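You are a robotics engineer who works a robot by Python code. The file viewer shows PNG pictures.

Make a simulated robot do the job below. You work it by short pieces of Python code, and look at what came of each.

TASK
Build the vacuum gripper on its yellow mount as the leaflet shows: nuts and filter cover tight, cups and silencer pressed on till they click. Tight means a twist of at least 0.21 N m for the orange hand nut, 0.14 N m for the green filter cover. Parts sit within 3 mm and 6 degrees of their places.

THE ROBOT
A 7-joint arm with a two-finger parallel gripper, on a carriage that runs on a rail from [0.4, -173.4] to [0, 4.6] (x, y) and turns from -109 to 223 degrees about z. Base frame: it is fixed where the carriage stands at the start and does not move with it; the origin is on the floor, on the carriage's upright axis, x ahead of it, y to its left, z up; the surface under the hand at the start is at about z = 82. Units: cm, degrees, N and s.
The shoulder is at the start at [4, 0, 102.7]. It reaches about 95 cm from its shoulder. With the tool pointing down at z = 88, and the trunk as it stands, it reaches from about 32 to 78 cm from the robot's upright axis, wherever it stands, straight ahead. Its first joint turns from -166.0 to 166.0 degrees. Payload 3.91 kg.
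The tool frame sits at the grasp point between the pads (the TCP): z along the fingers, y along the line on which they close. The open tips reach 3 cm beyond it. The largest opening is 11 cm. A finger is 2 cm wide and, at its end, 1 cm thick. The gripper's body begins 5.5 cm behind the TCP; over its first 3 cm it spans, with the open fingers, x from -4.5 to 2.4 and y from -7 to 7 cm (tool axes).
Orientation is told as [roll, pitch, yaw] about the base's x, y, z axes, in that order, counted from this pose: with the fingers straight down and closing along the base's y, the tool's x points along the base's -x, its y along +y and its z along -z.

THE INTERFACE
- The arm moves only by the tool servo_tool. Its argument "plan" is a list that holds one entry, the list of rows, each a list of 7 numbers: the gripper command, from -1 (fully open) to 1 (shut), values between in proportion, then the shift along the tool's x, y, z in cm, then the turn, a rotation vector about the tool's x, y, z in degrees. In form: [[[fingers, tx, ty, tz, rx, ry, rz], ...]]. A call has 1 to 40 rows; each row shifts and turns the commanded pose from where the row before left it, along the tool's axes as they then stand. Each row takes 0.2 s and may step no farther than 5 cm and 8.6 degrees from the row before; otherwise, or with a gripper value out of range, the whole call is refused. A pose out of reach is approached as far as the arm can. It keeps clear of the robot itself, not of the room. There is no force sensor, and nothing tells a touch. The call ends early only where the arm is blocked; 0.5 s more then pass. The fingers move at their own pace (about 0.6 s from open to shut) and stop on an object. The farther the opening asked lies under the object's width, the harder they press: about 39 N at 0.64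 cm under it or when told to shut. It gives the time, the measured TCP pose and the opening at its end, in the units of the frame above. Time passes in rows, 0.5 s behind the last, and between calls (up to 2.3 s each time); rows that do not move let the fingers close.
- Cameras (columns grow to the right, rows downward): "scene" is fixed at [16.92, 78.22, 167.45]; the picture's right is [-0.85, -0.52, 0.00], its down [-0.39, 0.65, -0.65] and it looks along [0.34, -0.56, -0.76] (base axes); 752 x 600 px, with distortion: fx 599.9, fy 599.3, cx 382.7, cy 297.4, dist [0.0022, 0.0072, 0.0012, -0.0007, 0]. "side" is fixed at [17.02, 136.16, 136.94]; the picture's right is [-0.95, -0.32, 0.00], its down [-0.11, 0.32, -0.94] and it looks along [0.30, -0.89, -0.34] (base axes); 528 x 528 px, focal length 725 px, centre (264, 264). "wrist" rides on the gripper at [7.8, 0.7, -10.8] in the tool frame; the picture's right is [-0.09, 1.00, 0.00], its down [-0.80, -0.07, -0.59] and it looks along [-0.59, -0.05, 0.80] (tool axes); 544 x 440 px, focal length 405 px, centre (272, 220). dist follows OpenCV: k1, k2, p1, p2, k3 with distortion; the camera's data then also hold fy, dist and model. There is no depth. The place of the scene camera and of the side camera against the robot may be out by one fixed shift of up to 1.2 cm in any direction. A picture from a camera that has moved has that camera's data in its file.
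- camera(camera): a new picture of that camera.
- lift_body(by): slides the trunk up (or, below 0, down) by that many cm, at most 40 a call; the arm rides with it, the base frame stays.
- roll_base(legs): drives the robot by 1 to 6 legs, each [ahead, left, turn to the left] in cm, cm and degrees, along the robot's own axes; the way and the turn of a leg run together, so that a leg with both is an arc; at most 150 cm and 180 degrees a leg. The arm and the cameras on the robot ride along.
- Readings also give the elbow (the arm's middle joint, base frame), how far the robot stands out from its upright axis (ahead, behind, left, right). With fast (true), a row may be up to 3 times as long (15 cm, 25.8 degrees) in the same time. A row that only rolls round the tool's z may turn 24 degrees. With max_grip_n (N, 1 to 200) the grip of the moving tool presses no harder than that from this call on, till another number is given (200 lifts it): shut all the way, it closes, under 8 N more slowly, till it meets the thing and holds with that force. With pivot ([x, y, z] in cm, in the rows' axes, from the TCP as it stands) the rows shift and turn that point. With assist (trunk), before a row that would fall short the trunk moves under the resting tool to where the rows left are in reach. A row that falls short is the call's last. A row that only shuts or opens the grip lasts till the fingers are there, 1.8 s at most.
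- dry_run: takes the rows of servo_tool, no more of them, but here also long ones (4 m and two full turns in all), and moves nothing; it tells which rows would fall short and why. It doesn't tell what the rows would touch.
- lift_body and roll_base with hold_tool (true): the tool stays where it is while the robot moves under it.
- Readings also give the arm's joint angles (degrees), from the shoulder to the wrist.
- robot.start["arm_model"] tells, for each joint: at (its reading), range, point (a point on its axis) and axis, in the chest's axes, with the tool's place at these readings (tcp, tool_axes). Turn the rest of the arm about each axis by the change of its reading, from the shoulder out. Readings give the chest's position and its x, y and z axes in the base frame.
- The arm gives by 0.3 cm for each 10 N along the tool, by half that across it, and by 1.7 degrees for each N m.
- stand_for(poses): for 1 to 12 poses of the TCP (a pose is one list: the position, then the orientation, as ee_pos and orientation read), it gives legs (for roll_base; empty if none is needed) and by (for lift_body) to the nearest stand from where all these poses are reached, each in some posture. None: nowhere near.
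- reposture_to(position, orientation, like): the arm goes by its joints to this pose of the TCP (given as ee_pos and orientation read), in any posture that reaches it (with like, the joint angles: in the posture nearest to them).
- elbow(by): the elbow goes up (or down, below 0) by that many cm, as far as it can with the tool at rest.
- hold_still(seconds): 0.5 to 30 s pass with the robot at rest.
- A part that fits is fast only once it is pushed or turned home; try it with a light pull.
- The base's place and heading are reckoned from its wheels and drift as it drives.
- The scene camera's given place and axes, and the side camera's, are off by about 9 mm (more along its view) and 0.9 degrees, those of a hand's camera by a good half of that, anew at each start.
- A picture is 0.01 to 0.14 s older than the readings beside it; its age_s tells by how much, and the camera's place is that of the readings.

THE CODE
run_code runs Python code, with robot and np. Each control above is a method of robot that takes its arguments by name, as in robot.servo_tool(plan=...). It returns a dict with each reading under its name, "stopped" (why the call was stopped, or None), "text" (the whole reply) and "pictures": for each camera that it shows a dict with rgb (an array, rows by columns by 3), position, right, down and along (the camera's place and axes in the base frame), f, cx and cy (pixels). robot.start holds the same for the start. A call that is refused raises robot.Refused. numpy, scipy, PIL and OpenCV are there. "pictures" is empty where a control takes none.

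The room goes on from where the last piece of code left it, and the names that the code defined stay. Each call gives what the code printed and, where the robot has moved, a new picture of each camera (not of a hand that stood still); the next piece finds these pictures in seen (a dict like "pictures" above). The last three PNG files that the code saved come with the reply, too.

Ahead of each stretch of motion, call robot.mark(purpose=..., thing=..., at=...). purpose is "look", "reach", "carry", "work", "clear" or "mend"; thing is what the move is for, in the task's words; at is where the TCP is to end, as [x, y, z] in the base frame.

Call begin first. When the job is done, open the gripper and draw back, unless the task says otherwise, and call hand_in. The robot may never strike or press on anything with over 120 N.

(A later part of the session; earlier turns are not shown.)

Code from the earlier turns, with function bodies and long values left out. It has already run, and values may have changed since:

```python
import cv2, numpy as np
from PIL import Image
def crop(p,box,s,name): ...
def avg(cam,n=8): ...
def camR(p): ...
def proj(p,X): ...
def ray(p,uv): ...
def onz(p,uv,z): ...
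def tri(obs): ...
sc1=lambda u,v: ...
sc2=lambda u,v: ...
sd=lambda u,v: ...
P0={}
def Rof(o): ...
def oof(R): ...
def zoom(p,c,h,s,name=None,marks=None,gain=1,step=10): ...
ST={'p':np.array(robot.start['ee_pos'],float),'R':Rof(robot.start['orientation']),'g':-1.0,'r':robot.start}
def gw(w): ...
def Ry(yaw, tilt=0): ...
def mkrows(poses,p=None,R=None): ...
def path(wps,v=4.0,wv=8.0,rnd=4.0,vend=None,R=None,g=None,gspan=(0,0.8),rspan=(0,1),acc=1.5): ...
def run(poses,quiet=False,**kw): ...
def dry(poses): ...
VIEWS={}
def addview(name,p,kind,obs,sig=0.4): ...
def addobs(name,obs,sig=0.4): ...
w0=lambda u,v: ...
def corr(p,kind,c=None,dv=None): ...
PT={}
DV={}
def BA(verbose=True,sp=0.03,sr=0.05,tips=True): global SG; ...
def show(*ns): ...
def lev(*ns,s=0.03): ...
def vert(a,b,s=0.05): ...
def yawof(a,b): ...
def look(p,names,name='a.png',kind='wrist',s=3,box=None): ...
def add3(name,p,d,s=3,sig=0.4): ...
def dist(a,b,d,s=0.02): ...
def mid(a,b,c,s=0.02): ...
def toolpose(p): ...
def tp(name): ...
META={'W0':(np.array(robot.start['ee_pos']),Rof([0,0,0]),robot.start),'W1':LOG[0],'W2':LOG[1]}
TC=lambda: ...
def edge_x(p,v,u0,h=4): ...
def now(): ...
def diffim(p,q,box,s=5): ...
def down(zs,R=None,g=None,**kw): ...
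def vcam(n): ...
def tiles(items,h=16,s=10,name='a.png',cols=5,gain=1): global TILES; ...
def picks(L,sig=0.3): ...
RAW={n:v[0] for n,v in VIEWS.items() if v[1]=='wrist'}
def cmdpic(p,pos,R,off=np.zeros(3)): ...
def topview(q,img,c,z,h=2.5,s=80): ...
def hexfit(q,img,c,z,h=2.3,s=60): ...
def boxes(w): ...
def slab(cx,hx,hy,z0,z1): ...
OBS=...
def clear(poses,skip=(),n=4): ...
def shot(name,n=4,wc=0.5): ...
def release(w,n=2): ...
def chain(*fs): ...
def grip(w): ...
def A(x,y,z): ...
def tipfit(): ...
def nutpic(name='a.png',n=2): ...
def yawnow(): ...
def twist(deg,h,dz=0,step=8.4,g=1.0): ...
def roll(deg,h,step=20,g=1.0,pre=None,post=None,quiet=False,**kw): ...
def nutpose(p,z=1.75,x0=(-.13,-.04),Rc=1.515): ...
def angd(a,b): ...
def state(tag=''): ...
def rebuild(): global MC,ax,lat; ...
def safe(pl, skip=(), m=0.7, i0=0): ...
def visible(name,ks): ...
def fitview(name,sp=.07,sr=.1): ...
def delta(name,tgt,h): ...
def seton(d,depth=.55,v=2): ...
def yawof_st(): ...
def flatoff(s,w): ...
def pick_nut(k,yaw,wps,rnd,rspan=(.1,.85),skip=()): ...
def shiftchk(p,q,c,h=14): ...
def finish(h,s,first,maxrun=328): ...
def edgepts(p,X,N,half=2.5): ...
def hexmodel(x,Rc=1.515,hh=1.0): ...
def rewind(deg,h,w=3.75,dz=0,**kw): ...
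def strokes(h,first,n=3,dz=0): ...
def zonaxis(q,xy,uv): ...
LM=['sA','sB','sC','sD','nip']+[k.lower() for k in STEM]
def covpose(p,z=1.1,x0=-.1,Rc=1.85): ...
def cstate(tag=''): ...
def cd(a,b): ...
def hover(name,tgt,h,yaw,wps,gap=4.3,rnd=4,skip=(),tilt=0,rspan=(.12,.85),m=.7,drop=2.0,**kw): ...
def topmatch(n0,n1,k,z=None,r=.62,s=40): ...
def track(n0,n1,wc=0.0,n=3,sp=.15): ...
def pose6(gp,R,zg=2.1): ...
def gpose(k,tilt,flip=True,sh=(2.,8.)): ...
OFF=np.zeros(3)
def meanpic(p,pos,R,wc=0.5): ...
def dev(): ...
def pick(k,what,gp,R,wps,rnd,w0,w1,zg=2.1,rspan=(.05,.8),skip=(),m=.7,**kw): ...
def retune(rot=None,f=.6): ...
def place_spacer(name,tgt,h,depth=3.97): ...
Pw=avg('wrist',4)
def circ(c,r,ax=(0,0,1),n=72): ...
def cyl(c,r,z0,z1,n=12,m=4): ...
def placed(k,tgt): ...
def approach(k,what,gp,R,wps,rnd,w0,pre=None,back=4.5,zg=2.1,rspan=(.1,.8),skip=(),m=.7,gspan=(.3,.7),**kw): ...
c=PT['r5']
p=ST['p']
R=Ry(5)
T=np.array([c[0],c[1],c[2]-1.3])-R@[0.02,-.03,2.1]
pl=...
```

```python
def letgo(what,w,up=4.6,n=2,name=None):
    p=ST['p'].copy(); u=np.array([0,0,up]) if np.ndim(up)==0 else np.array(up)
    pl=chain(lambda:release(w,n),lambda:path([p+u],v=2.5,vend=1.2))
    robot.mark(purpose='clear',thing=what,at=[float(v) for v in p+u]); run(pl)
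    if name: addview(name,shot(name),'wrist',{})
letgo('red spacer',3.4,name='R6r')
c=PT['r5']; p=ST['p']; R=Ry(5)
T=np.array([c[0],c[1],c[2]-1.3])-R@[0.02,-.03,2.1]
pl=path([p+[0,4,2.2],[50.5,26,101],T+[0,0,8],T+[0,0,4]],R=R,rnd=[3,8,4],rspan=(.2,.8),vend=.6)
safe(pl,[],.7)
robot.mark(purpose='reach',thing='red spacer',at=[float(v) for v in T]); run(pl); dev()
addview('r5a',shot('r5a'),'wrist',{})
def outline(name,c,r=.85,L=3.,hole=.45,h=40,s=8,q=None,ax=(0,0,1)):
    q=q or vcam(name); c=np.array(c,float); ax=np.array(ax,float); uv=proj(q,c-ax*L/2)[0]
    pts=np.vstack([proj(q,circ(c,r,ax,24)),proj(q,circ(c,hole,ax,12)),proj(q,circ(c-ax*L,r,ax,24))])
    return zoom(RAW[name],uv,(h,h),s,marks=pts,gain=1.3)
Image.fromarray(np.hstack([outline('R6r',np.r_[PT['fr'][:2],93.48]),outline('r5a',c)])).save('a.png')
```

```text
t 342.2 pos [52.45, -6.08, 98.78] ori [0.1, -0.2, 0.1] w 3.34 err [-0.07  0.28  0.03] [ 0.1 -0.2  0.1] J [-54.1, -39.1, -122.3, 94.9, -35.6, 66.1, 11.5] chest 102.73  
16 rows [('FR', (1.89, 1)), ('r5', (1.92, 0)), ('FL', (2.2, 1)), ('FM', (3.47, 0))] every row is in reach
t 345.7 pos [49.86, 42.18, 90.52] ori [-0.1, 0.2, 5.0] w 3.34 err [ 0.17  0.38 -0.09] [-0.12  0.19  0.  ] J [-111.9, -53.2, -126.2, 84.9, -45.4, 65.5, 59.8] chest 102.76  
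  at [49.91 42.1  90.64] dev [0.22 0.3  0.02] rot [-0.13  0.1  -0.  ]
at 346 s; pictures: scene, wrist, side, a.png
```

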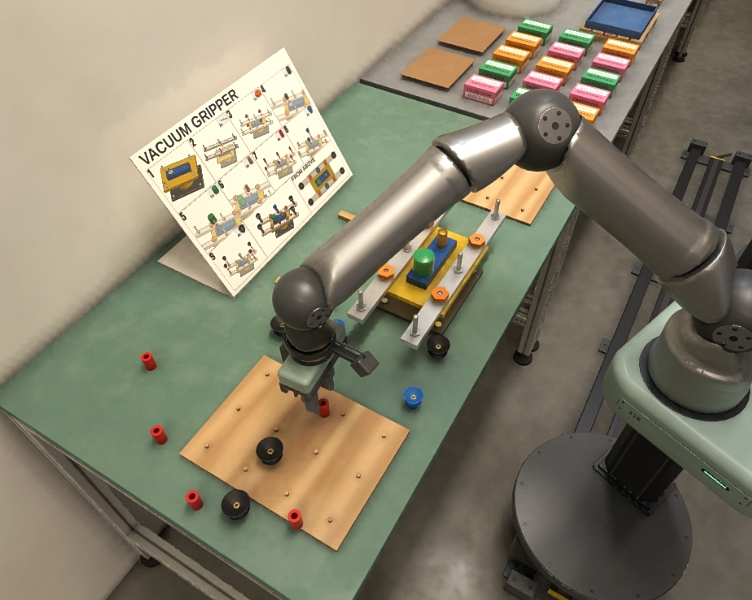

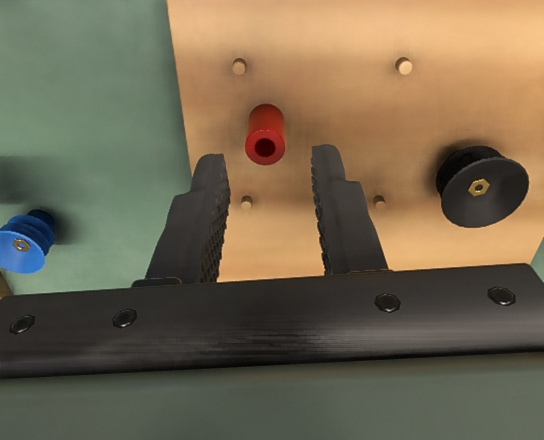

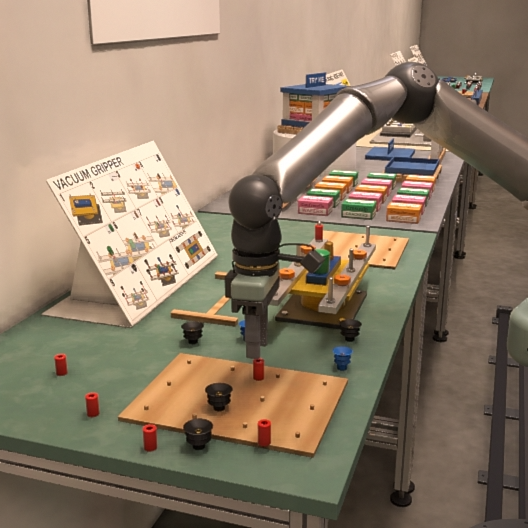

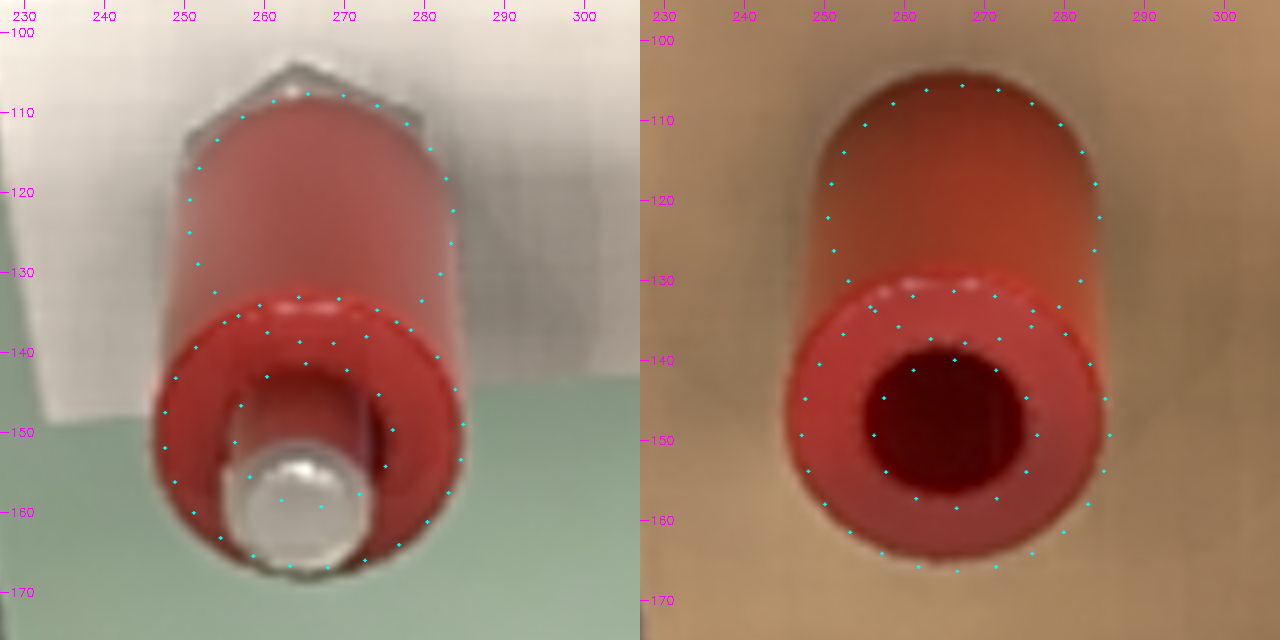

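```python
q=vcam('R6r'); t=onz(q,[264,160.2],94.47); print(t,'spacer top z',zonaxis(q,t,[265,150.3]))
c=onz(vcam('r5a'),[265,147.5],85.72); print(c)
def takeit(k,what,gp,w1,zg=2.1,**kw):
    R=ST['R']; T=np.array(gp)-R@[0.02,-.03,zg]; 
    pl=chain(lambda:path([T-R[:,2]*1.5,T-R[:,2]*.4],v=2.5,vend=.7,rnd=1)+[(T,R,ST['g'])],lambda:grip(w1))
    safe(pl,[k],.5); run(pl,**kw); dev(); addview(k+'g',shot(k+'g'),'wrist',{})
takeit('r5','red spacer',[c[0],c[1],c[2]-1.3],2.0,max_grip_n=25)
Image.fromarray(np.hstack([outline('r5g',[0,-.02,.78],q=TC(),ax=(0,0,-1),h=50,s=7),zoom(RAW['r5a'],(482,185),(50,50),7,gain=1.8)])).save('a.png')
```

```text
[52.65 -6.5  94.47] spacer top z 93.53052896779174
[49.63 41.7  85.72]
6 rows [('k3', (5.34, 2)), ('barF', (8.99, 4)), ('barN', (9.63, 4)), ('u1', (9.69, 4))] every row is in reach
t 347.6 pos [49.56, 41.93, 86.38] ori [-0.1, 0.1, 5.0] w 1.57 err [-0.09  0.19 -0.14] [-0.11  0.09  0.  ] J [-112.5, -56.0, -128.2, 86.8, -48.1, 61.4, 61.6] chest 102.75  
  at [49.61 41.95 86.45] dev [-0.04  0.21 -0.07] rot [-0.18  0.04 -0.06]
at 348 s; pictures: scene, wrist, side, a.png
```

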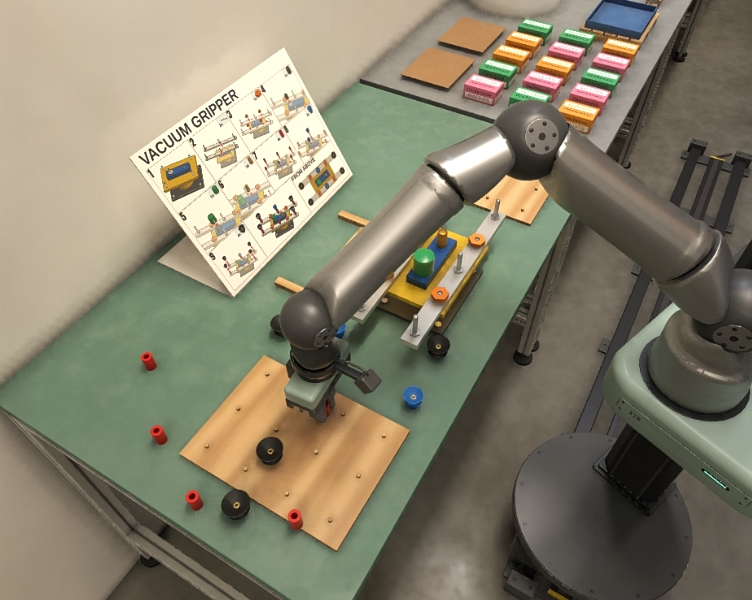

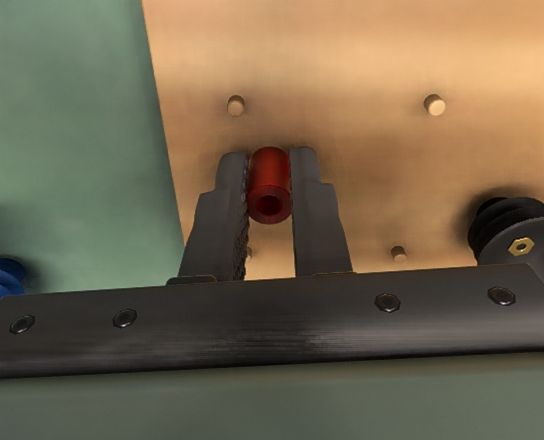

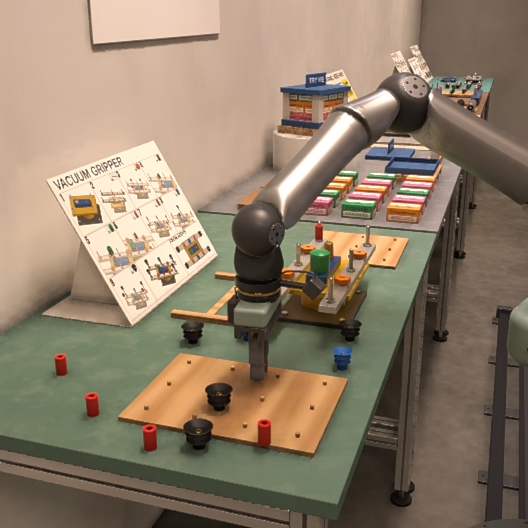

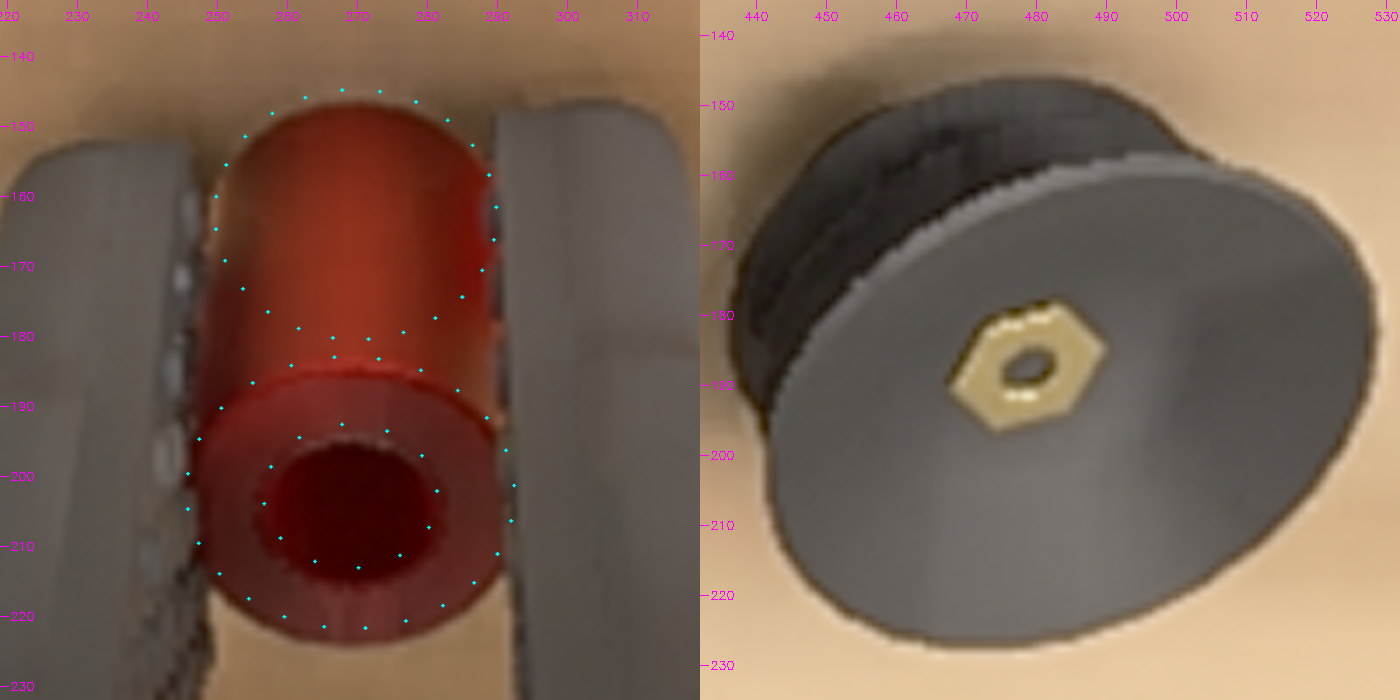

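```python
t=onz(TC(),[269,205.3],.74); h=t+[0,0,3]; print(h)
p=ST['p']; robot.mark(purpose='carry',thing='red spacer',at=[52.6,9.6,94.2])
hover('R5h','fm',h,5,[[p[0],p[1],99.5],[51.5,24,102.5]],gap=3.0,rnd=[7,8],skip=['r5'],drop=1.5)
print(visible('R5h',LM)); tiles(visible('R5h',LM)+[('R5h','hole',(269,205))],h=16,s=10,cols=4)
```

```text
[-0.07 -0.03  3.74]
17 rows [('FM', (3.74, 1)), ('FL', (4.32, 1)), ('cover', (4.51, 0)), ('sil', (5.38, 1))] every row is in reach
t 351.3 pos [52.47, 9.84, 101.2] ori [-0.1, 0.1, 5.0] w 1.56 err [-0.09  0.22 -0.  ] [-0.11  0.09  0.  ] J [-65.9, -38.3, -114.5, 97.3, -37.3, 69.3, 26.5] chest 102.77  
  at [ 52.62   9.87 101.19] dev [ 0.06  0.24 -0.01] rot [-0.22  0.13 -0.07]
[('R5h', 'sA'), ('R5h', 'sD'), ('R5h', 'nip'), ('R5h', 'fm')]
at 351 s; pictures: scene, wrist, side, a.png
```

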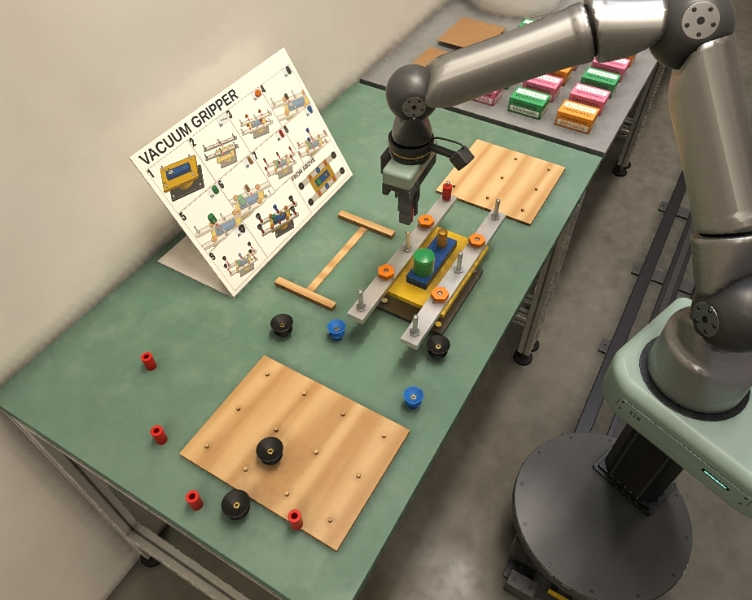

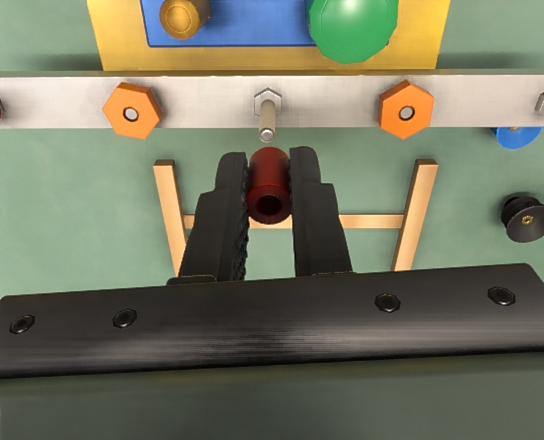

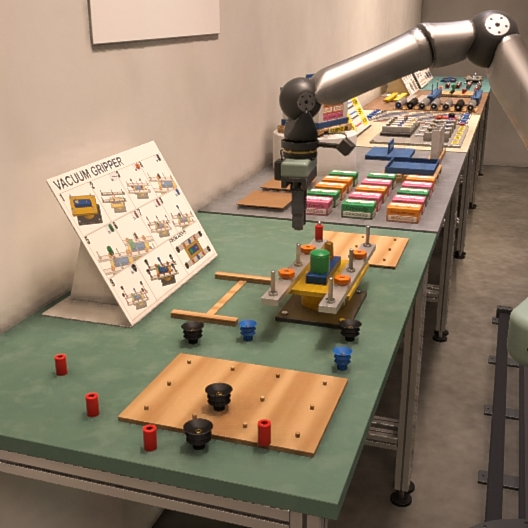

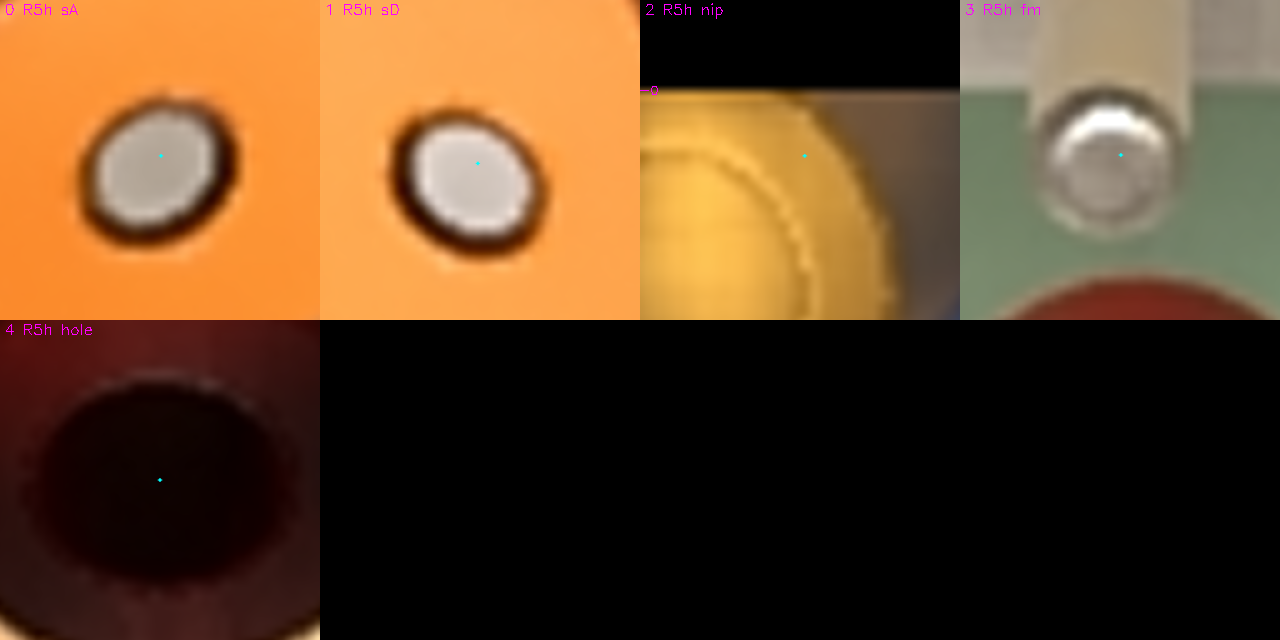

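```python
picks([(156,167),(472,180),(1110,173)])
def feel(d,r=.12,depth=.55,a0=0):
    """come down on the tip, a tiny circle under a few newtons, then a little way on"""
    p=ST['p']+d; R=ST['R']
    pl=path([p+[0,0,min(2.5,-d[2]*.6)],p+[0,0,.35]],v=2,rnd=1)+[(p+[0,0,.1],R,1),(p+[0,0,-.1],R,1)]
    for k,(f,z) in enumerate([(.8,.17),(1,.2),(1,.22),(1,.24),(.8,.27)]):
        a=np.radians(a0+80*k); pl.append((p+[r*f*np.cos(a),r*f*np.sin(a),-z],R,1))
    pl+=[(p+[0,0,-depth*.7],R,1),(p+[0,0,-depth],R,1)]
    run(pl); return dev(),p
def place_spacer(name,tgt,h,depth=4.0,r=.12):
    fitview(name,sp=.1,sr=.1); d=delta(name,tgt,h); a,b=tp(name); e0=a-ST['p']; print('true-cmd',e0)
    dv,p0=feel(d,r); global P0; P0=p0
    if dv[2]-e0[2]>.27: print('did not enter'); return False
    down([p0[2]-z for z in(1.2,2.2,3.1,3.7,depth)],quiet=True); dv=dev(); P=avg('wrist',3); RAW[name+'e']=P
    Image.fromarray(diffim(RAW[name],P,((270,170),(45,60)),7)).save('b.png'); return dv[2]<.35
print(place_spacer('R5h','fm',h))
```

```text
dv [-0.06  0.05 -0.05 -0.01  0.01 -0.07] res {'sA': [-0.1, 0.2], 'sD': [-0.1, -0.0], 'fm': [0.3, -0.1]}
delta [ 0.04 -0.17 -2.94]
true-cmd [-0.03  0.16 -0.06]
t 354.0 pos [52.61, 9.64, 97.71] ori [-0.1, 0.1, 5.0] w 1.56 err [ 0.01  0.18 -0.  ] [-0.11  0.09  0.  ] J [-66.8, -40.6, -116.5, 99.6, -39.9, 65.7, 28.1] chest 102.77  
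  at [52.56  9.64 97.79] dev [-0.05  0.18  0.08] rot [-0.2   0.07 -0.01]
  at [52.7   9.61 94.23] dev [ 0.09  0.15 -0.03] rot [-0.04  0.06 -0.02]
True
at 355 s; pictures: scene, wrist, side, b.png
```

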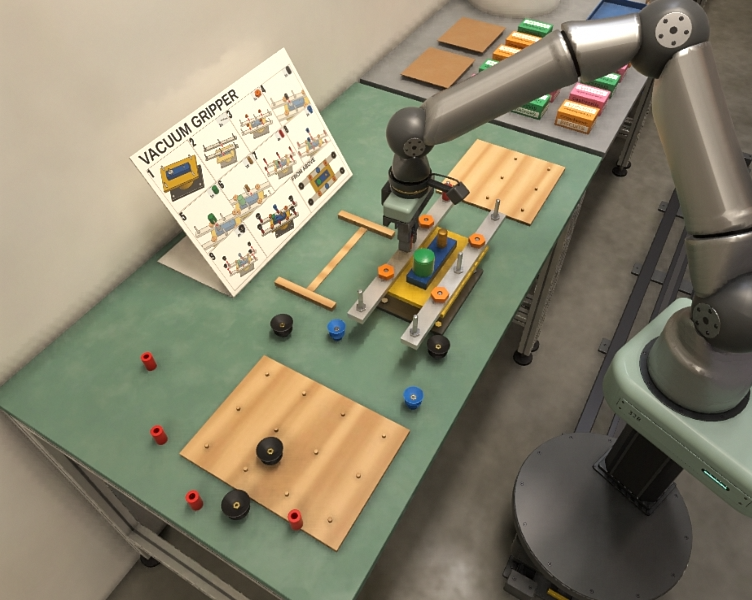

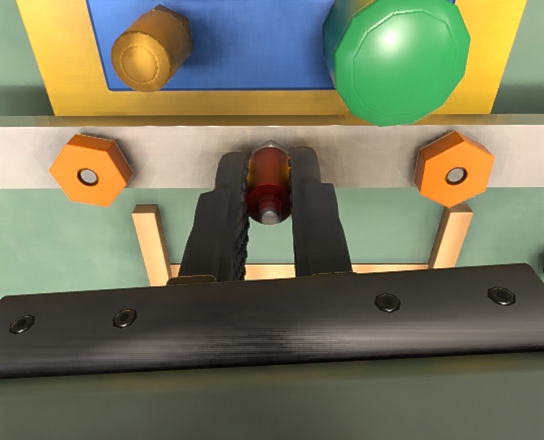

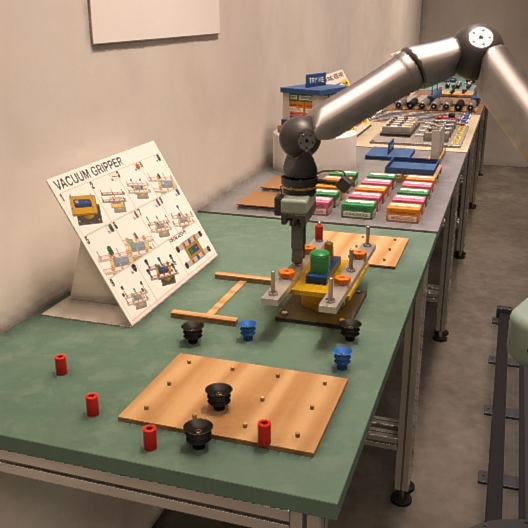

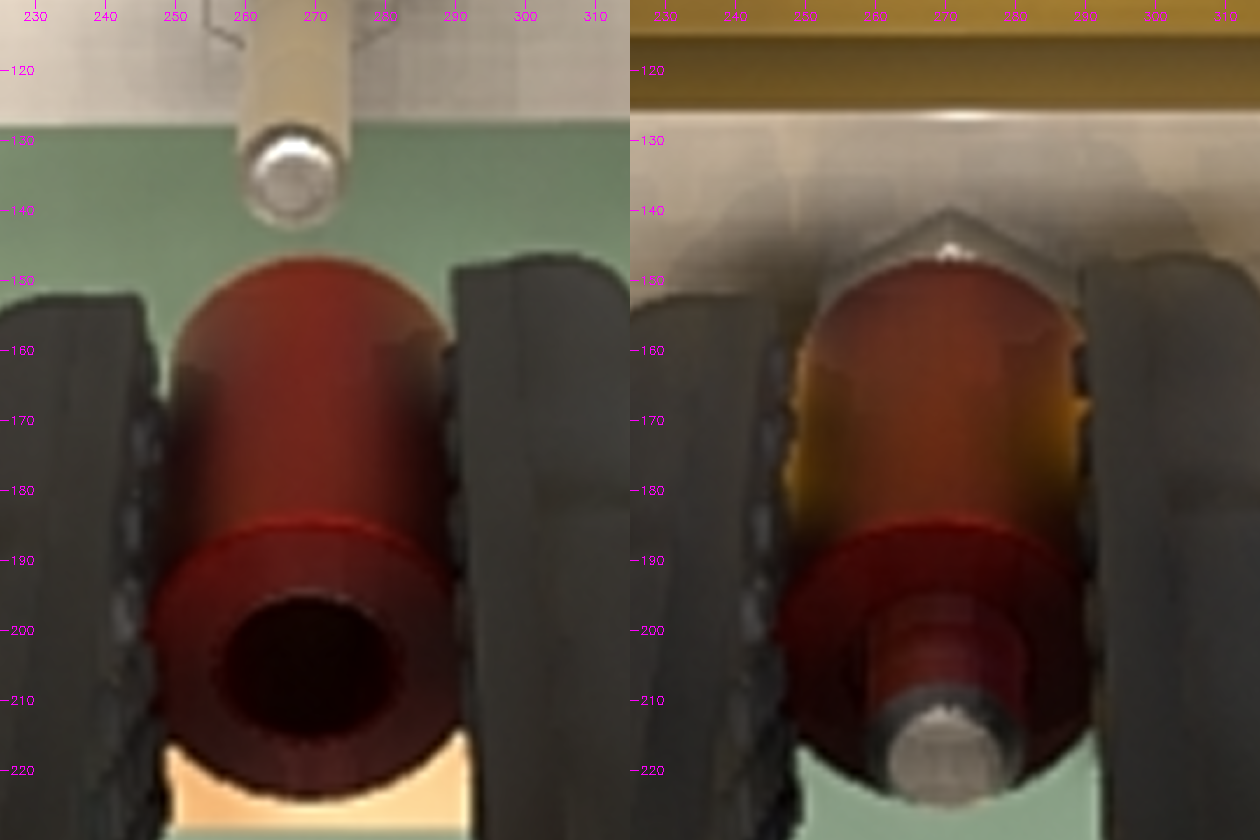

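```python
placed('r5','fm'); OFF=np.array([.02,.15,0])
letgo('red spacer',3.4,name='R5r')
def goto(k,what,gp,R,wps,rnd,w0,back=4,zg=2.1,rspan=(.15,.8),skip=(),m=.7,gspan=(.2,.7),lead=4,**kw):
    T=np.array(gp)-R@[0.02,-.03,zg]-OFF; B=T-R[:,2]*back
    pl=path(list(wps)+[B-R[:,2]*lead,B],R=R,g=gw(w0),gspan=gspan,rspan=rspan,rnd=list(np.broadcast_to(rnd,len(wps)))+[4],vend=.6)
    safe(pl,list(skip),m); robot.mark(purpose='reach',thing=what,at=[float(v) for v in T]); run(pl,**kw); dev(); addview(k+'a',shot(k+'a'),'wrist',{})
def takeit(k,what,gp,w1,zg=2.1,m=.5,**kw):
    R=ST['R']; T=np.array(gp)-R@[0.02,-.03,zg]-OFF
    pl=chain(lambda:path([T-R[:,2]*1.5,T-R[:,2]*.4],v=2.5,vend=.7,rnd=1)+[(T,R,ST['g'])],lambda:grip(w1))
    safe(pl,[k],m); run(pl,**kw); dev(); addview(k+'g',shot(k+'g'),'wrist',{})
c=PT['r4']; p=ST['p']
goto('r4','red spacer',[c[0],c[1],c[2]-1.35],Ry(25),[p+[-.7,4,2.2],[48.5,30,101]],[3,8],3.4)
Image.fromarray(np.hstack([outline('R5r',np.r_[PT['fm'][:2],93.48]),outline('r4a',c-[0,0,.08])])).save('a.png')
```

```text
t 357.0 pos [52.63, 9.61, 98.59] ori [0.0, 0.1, 5.0] w 3.39 err [ 0.03  0.15 -0.27] [-0.01  0.1   0.  ] J [-66.2, -40.2, -115.5, 99.0, -39.4, 66.8, 27.7] chest 102.77  
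17 rows [('r4', (1.8, 0)), ('FM', (1.98, 1)), ('cover', (2.74, 0)), ('FL', (3.73, 1))] every row is in reach
t 360.8 pos [42.94, 58.34, 90.31] ori [0.0, -0.1, 25.1] w 3.39 err [-0.26  0.14 -0.26] [ 0.04 -0.09  0.1 ] J [-132.4, -62.1, -123.6, 68.1, -50.2, 73.8, 51.4] chest 102.73  
  at [42.98 58.31 90.41] dev [-0.24 -0.04 -0.16] rot [0.05 0.02 0.13]
at 361 s; pictures: scene, wrist, side, a.png
```

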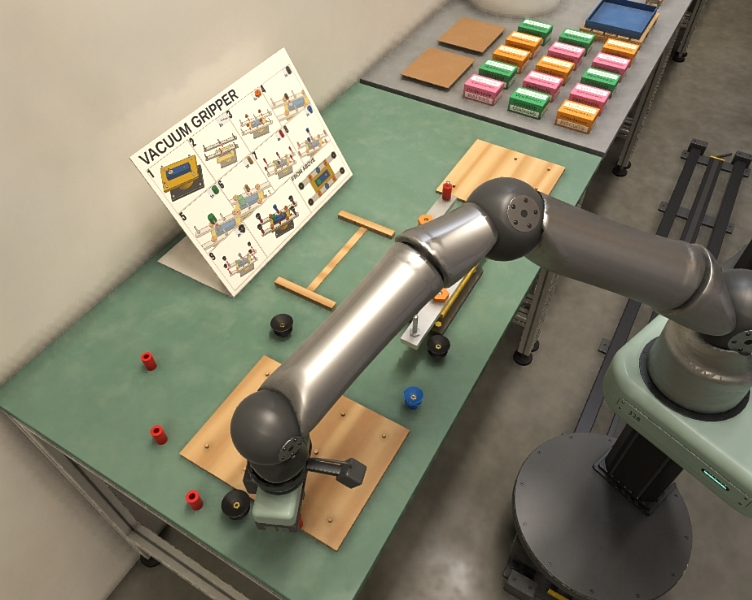

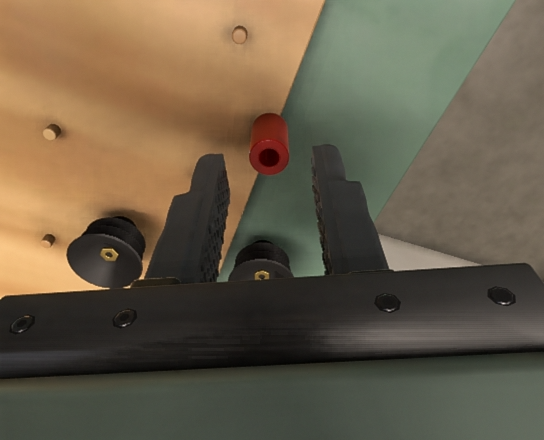

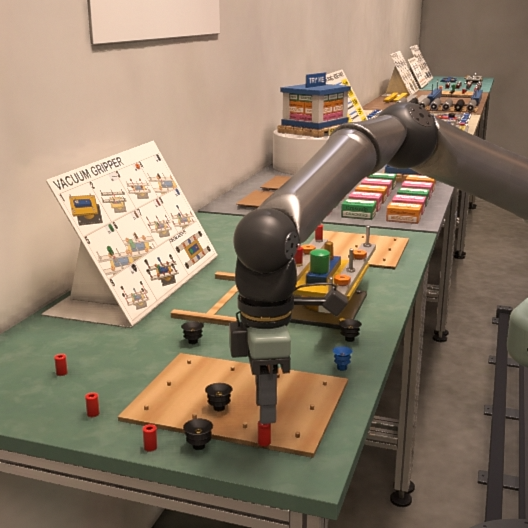

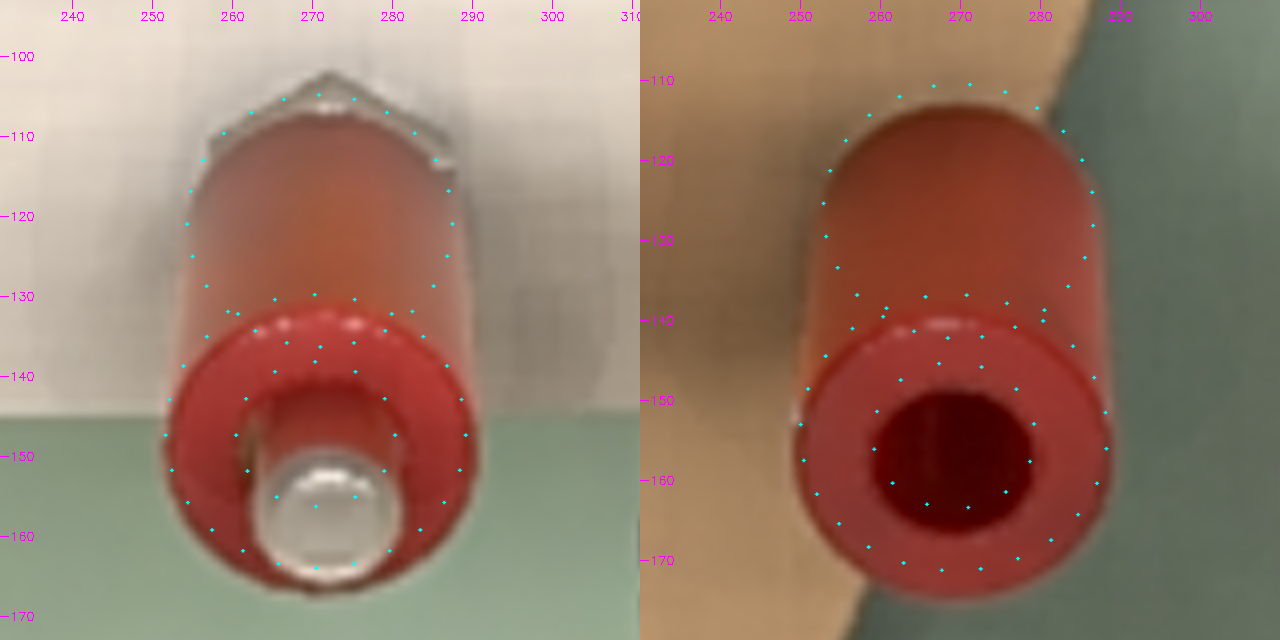

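```python
q=vcam('R5r'); t=onz(q,[271.8,157.5],94.47); print(t,'spacer top z',zonaxis(q,t,[271.3,149]))
c=onz(vcam('r4a'),[269,157.7],85.72); print(c)
c[:2]=.5*(c[:2]+PT['r4'][:2])
takeit('r4','red spacer',[c[0],c[1],c[2]-1.3],2.0)
def holeuv(P,c0=(269,205),r=22):
    f=P['f32'] if 'f32' in P else P['rgb'].astype(np.float32); x0,y0=int(c0[0])-r,int(c0[1])-r; w=f[y0:y0+2*r,x0:x0+2*r].sum(2)
    lo=np.median(w[r-4:r+4,r-4:r+4]); yy,xx=np.mgrid[:2*r,:2*r]; e=np.hypot((xx+.5-r)/17.5,(yy+.5-r)/14.5); hi=np.median(w[(e>.92)&(e<1.08)])
    n,lab=cv2.connectedComponents((w<(lo+hi)/2).astype(np.uint8)); m=lab==lab[r,r]
    return np.array([xx[m].mean()+.5+x0,yy[m].mean()+.5+y0]),int(m.sum())
uv,n=holeuv(RAW['r4g']); print(uv,n,holeuv(RAW['r5g']))
zt=now()[0][2]*.5+ST['p'][2]*.5-85.72; h=onz(TC(),uv,zt)+[0,0,3]; print(h); assert abs(h[0])<.4 and 1.45<ST['r']['width']<1.75
p=ST['p']; robot.mark(purpose='carry',thing='red spacer',at=[52.6,25.6,94.2])
hover('R4h','fl',h,15,[[p[0],p[1],98.5],[49.5,36,102.5]],gap=3.0,rnd=[7,8],skip=['r4'],drop=1.5)
LM=[k for k in LM if k!='nip']
print(holeuv(RAW['R4h'])); tiles(visible('R4h',LM)+[('R4h','hole',tuple(uv))],h=16,s=10,cols=4)
```

```text
[52.63  9.67 94.47] spacer top z 93.66025698234172
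[43.37 58.36 85.72]
6 rows [('k3', (5.19, 3)), ('k4', (5.57, 1)), ('r3', (12.1, 5)), ('u2', (18.92, 4))] every row is in reach
t 362.7 pos [43.19, 58.34, 86.29] ori [0.0, -0.1, 25.1] w 1.69 err [-0.09  0.12 -0.23] [ 0.04 -0.09  0.1 ] J [-133.1, -64.7, -126.3, 68.7, -50.9, 69.8, 51.6] chest 102.74  
  at [43.22 58.28 86.33] dev [-0.07 -0.09 -0.19] rot [0.02 0.06 0.01]
[268.93 204.22] 416 (array([268.96, 205.54]), 424)
[-0.   -0.02  3.71]
17 rows [('FL', (3.71, 0)), ('k4', (5.57, 1)), ('k3', (5.82, 3)), ('barF', (8.17, 0))] every row is in reach
t 366.5 pos [52.51, 25.59, 101.14] ori [0.0, -0.1, 14.9] w 1.72 err [-0.04  0.11 -0.03] [ 0.03 -0.1  -0.1 ] J [-86.0, -42.7, -114.7, 91.0, -40.2, 72.6, 33.6] chest 102.76  
  at [ 52.69  25.64 101.15] dev [ 0.12  0.01 -0.02] rot [ 0.11 -0.01 -0.07]
(array([268.67, 204.16]), 420)
at 367 s; pictures: scene, wrist, side, a.png
```

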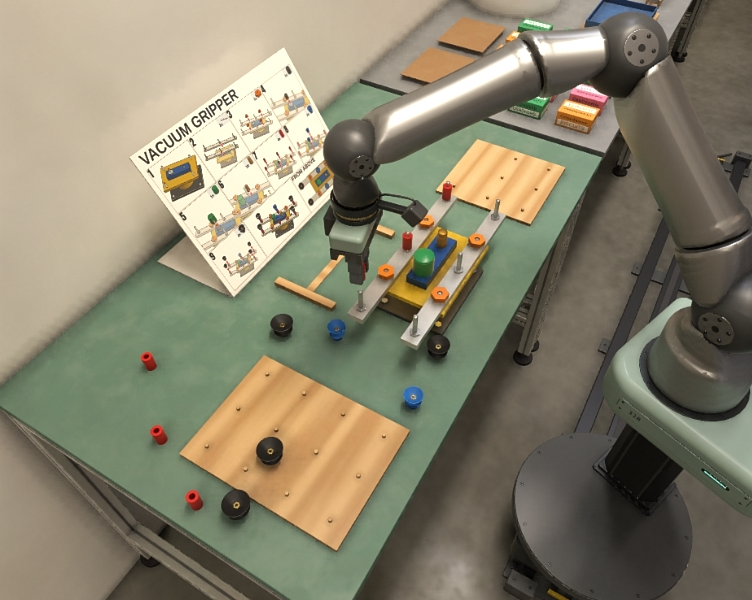

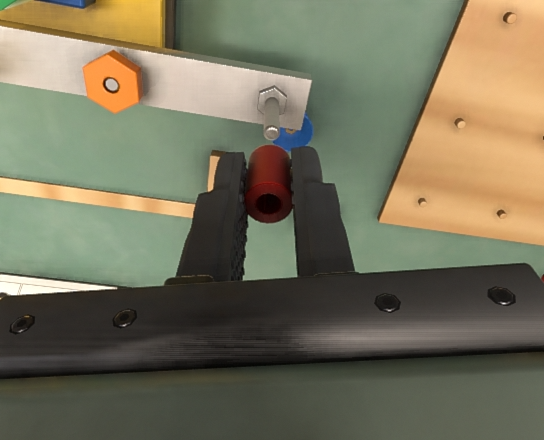

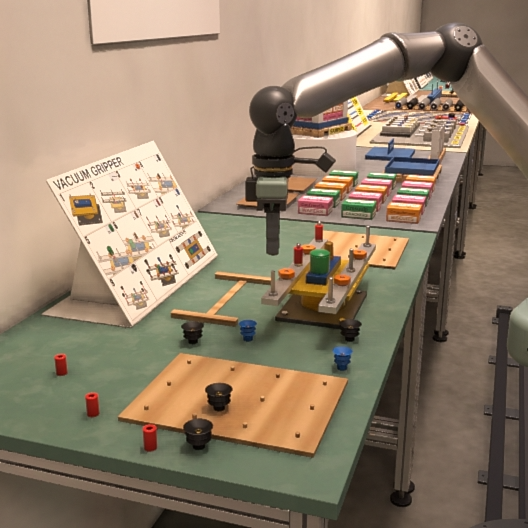

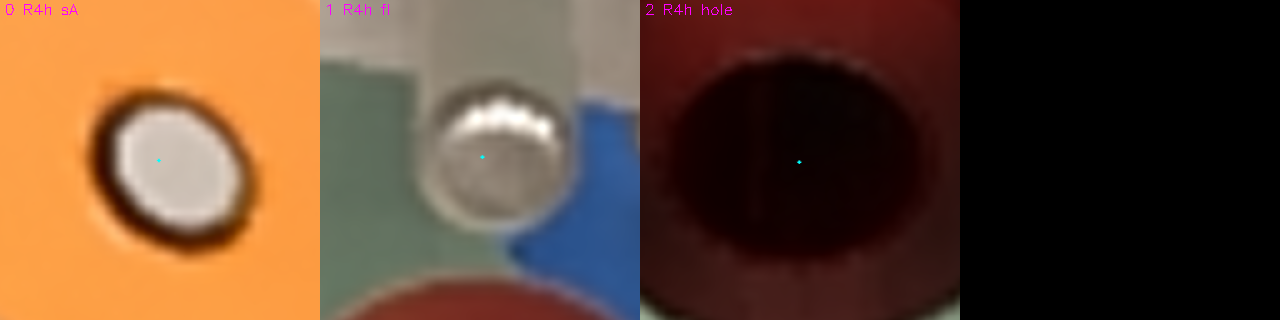

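```python
picks([(178,167),(497,171)]); h=onz(TC(),[268.8,204.2],.71)+[0,0,3]
print(place_spacer('R4h','fl',h))
```

```text
dv [-0.05 -0.07  0.   -0.07 -0.01  0.06] res {'sA': [-0.1, 0.3], 'fl': [0.1, -0.3]}
delta [-0.    0.07 -2.99]
true-cmd [ 0.03  0.08 -0.01]
t 369.2 pos [52.55, 25.62, 97.53] ori [0.0, -0.1, 14.9] w 1.69 err [ 0.    0.07 -0.1 ] [ 0.03 -0.1  -0.1 ] J [-87.1, -44.3, -117.5, 93.7, -41.8, 68.3, 34.8] chest 102.78  
  at [52.66 25.59 97.52] dev [ 0.09 -0.11 -0.11] rot [ 0.03 -0.01  0.06]
  at [52.77 25.64 94.3 ] dev [ 0.2  -0.06  0.12] rot [ 0.02 -0.1   0.03]
True
at 370 s; pictures: scene, wrist, side, b.png
```

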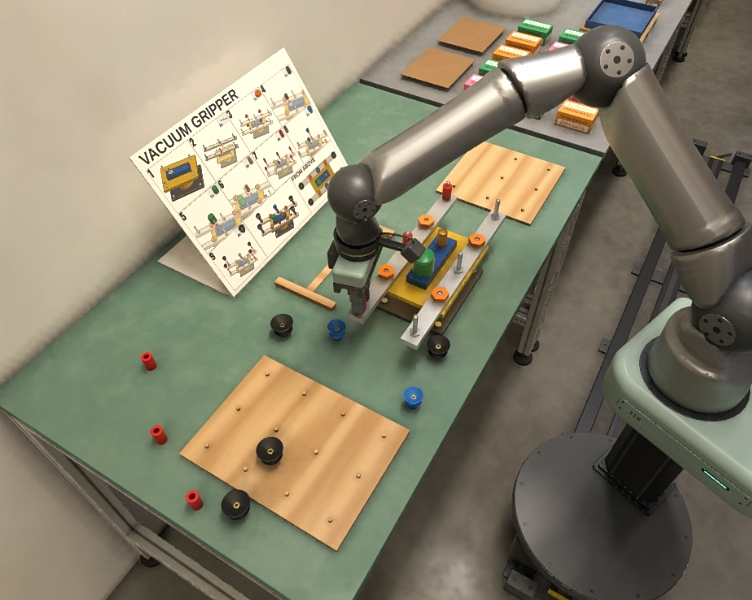

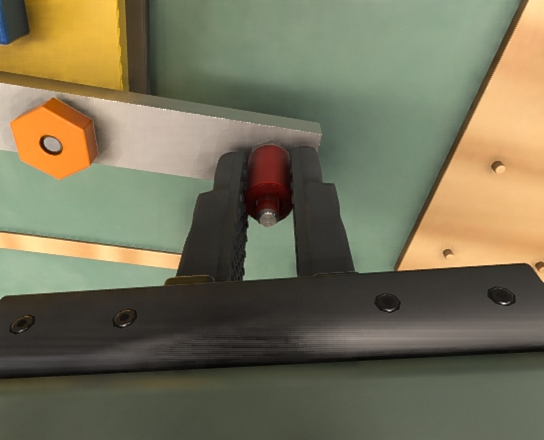

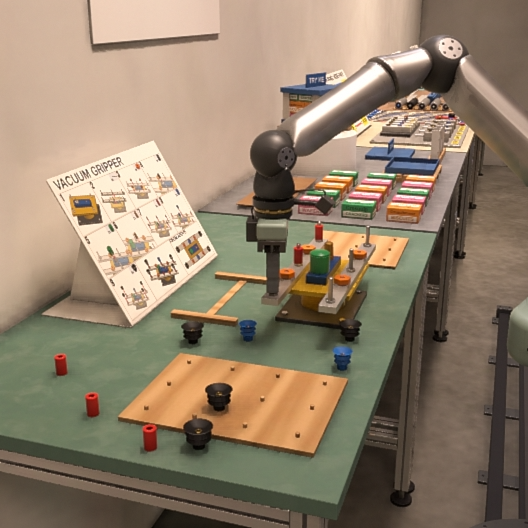

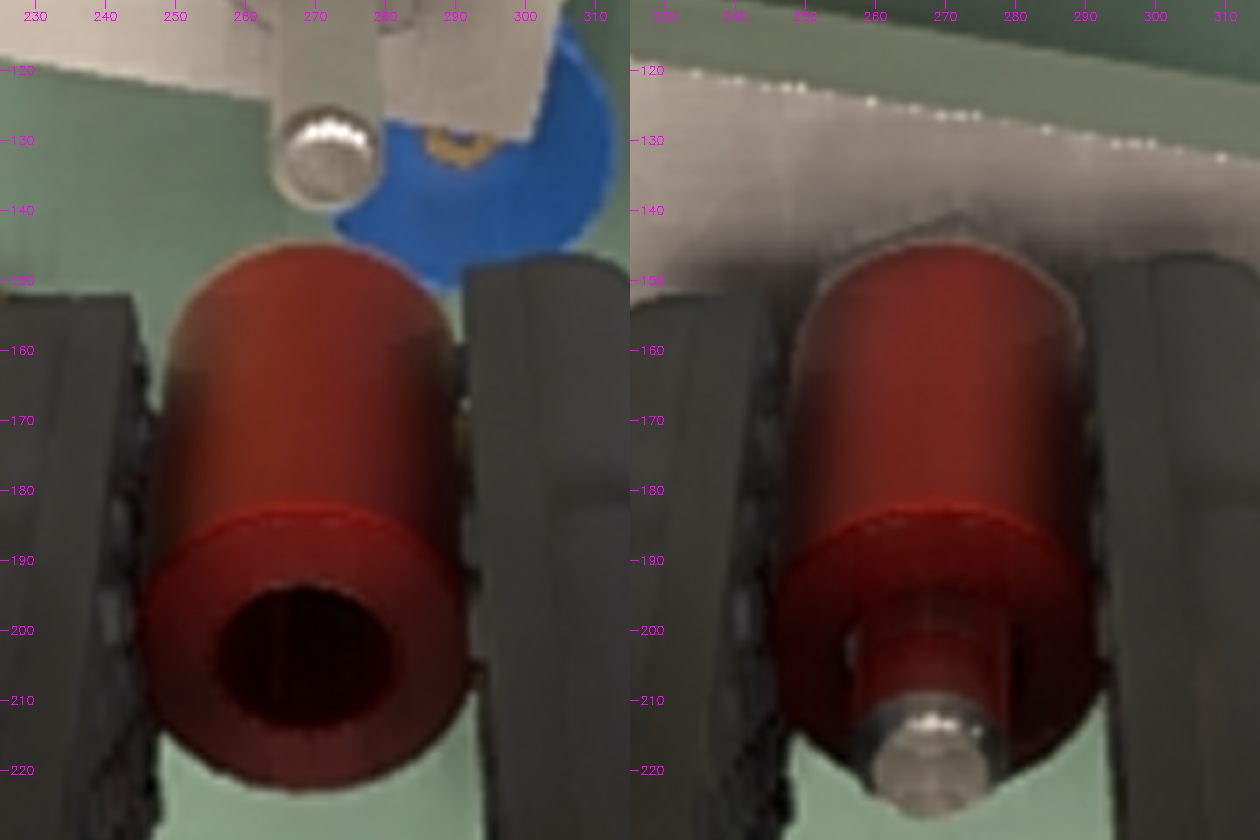

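```python
placed('r4','fl')
SH=np.array([1.4,8.4])
def azof(c): return np.degrees(np.arctan2(c[1]-SH[1],c[0]-SH[0]))
def seq(keys,n=8):
    """keys: (pos,yaw,tilt); linear in all"""
    out=[]
    for (p0,y0,t0),(p1,y1,t1) in zip(keys[:-1],keys[1:]):
        for f in np.linspace(0,1,n+1)[1:]: out.append((np.array(p0)*(1-f)+np.array(p1)*f,Ry(y0+(y1-y0)*f,t0+(t1-t0)*f),0))
    return out
def tcp(gp,yaw,tilt,zg=2.1): return np.array(gp)-Ry(yaw,tilt)@[0,0,zg]
for k,tilts in (('r3',(22,31)),('r2',(33,38,43)),('r1',(48,53,58))):
    c=PT[k]; az=azof(c)
    for tl in tilts:
        for dy in (180,165,150):
            T=tcp(c-[0,0,1.1],az+dy,-tl)
            pl=seq([(ST['p'],15,0),(ST['p']+[0,0,8],15,0),(T+[-3,-3,12],az+dy,-tl),(T,az+dy,-tl)],8)
            print(k,round(az),tl,dy,robot.dry_run(plan=[mkrows(pl)])['text'][:260].replace('\n',' | '))
```

```text
r3 44 22 180 every row is in reach
r3 44 22 165 every row is in reach
r3 44 22 150 every row is in reach
r3 44 31 180 every row is in reach
r3 44 31 165 every row is in reach
r3 44 31 150 every row is in reach
r2 36 33 180 every row is in reach
r2 36 33 165 every row is in reach
r2 36 33 150 every row is in reach
r2 36 38 180 every row is in reach
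r2 36 38 165 every row is in reach
r2 36 38 150 every row is in reach
r2 36 43 180 every row is in reach
r2 36 43 165 every row is in reach
r2 36 43 150 every row is in reach
r1 27 48 180 every row is in reach
r1 27 48 165 every row is in reach
r1 27 48 150 would fall short: row 23, 24 (row 23: joint 2, 3 at its end (1 is at the shoulder); short by 0.3 cm and 0.0 degrees; no clear posture reaches the last pose from here; with assist the robot looks for a place from which the rows are in reach)
r1 27 53 180 every row is in reach
r1 27 53 165 every row is in reach
r1 27 53 150 every row is in reach
r1 27 58 180 every row is in reach
r1 27 58 165 every row is in reach
r1 27 58 150 every row is in reach
at 370 s; pictures: scene, wrist, side
```

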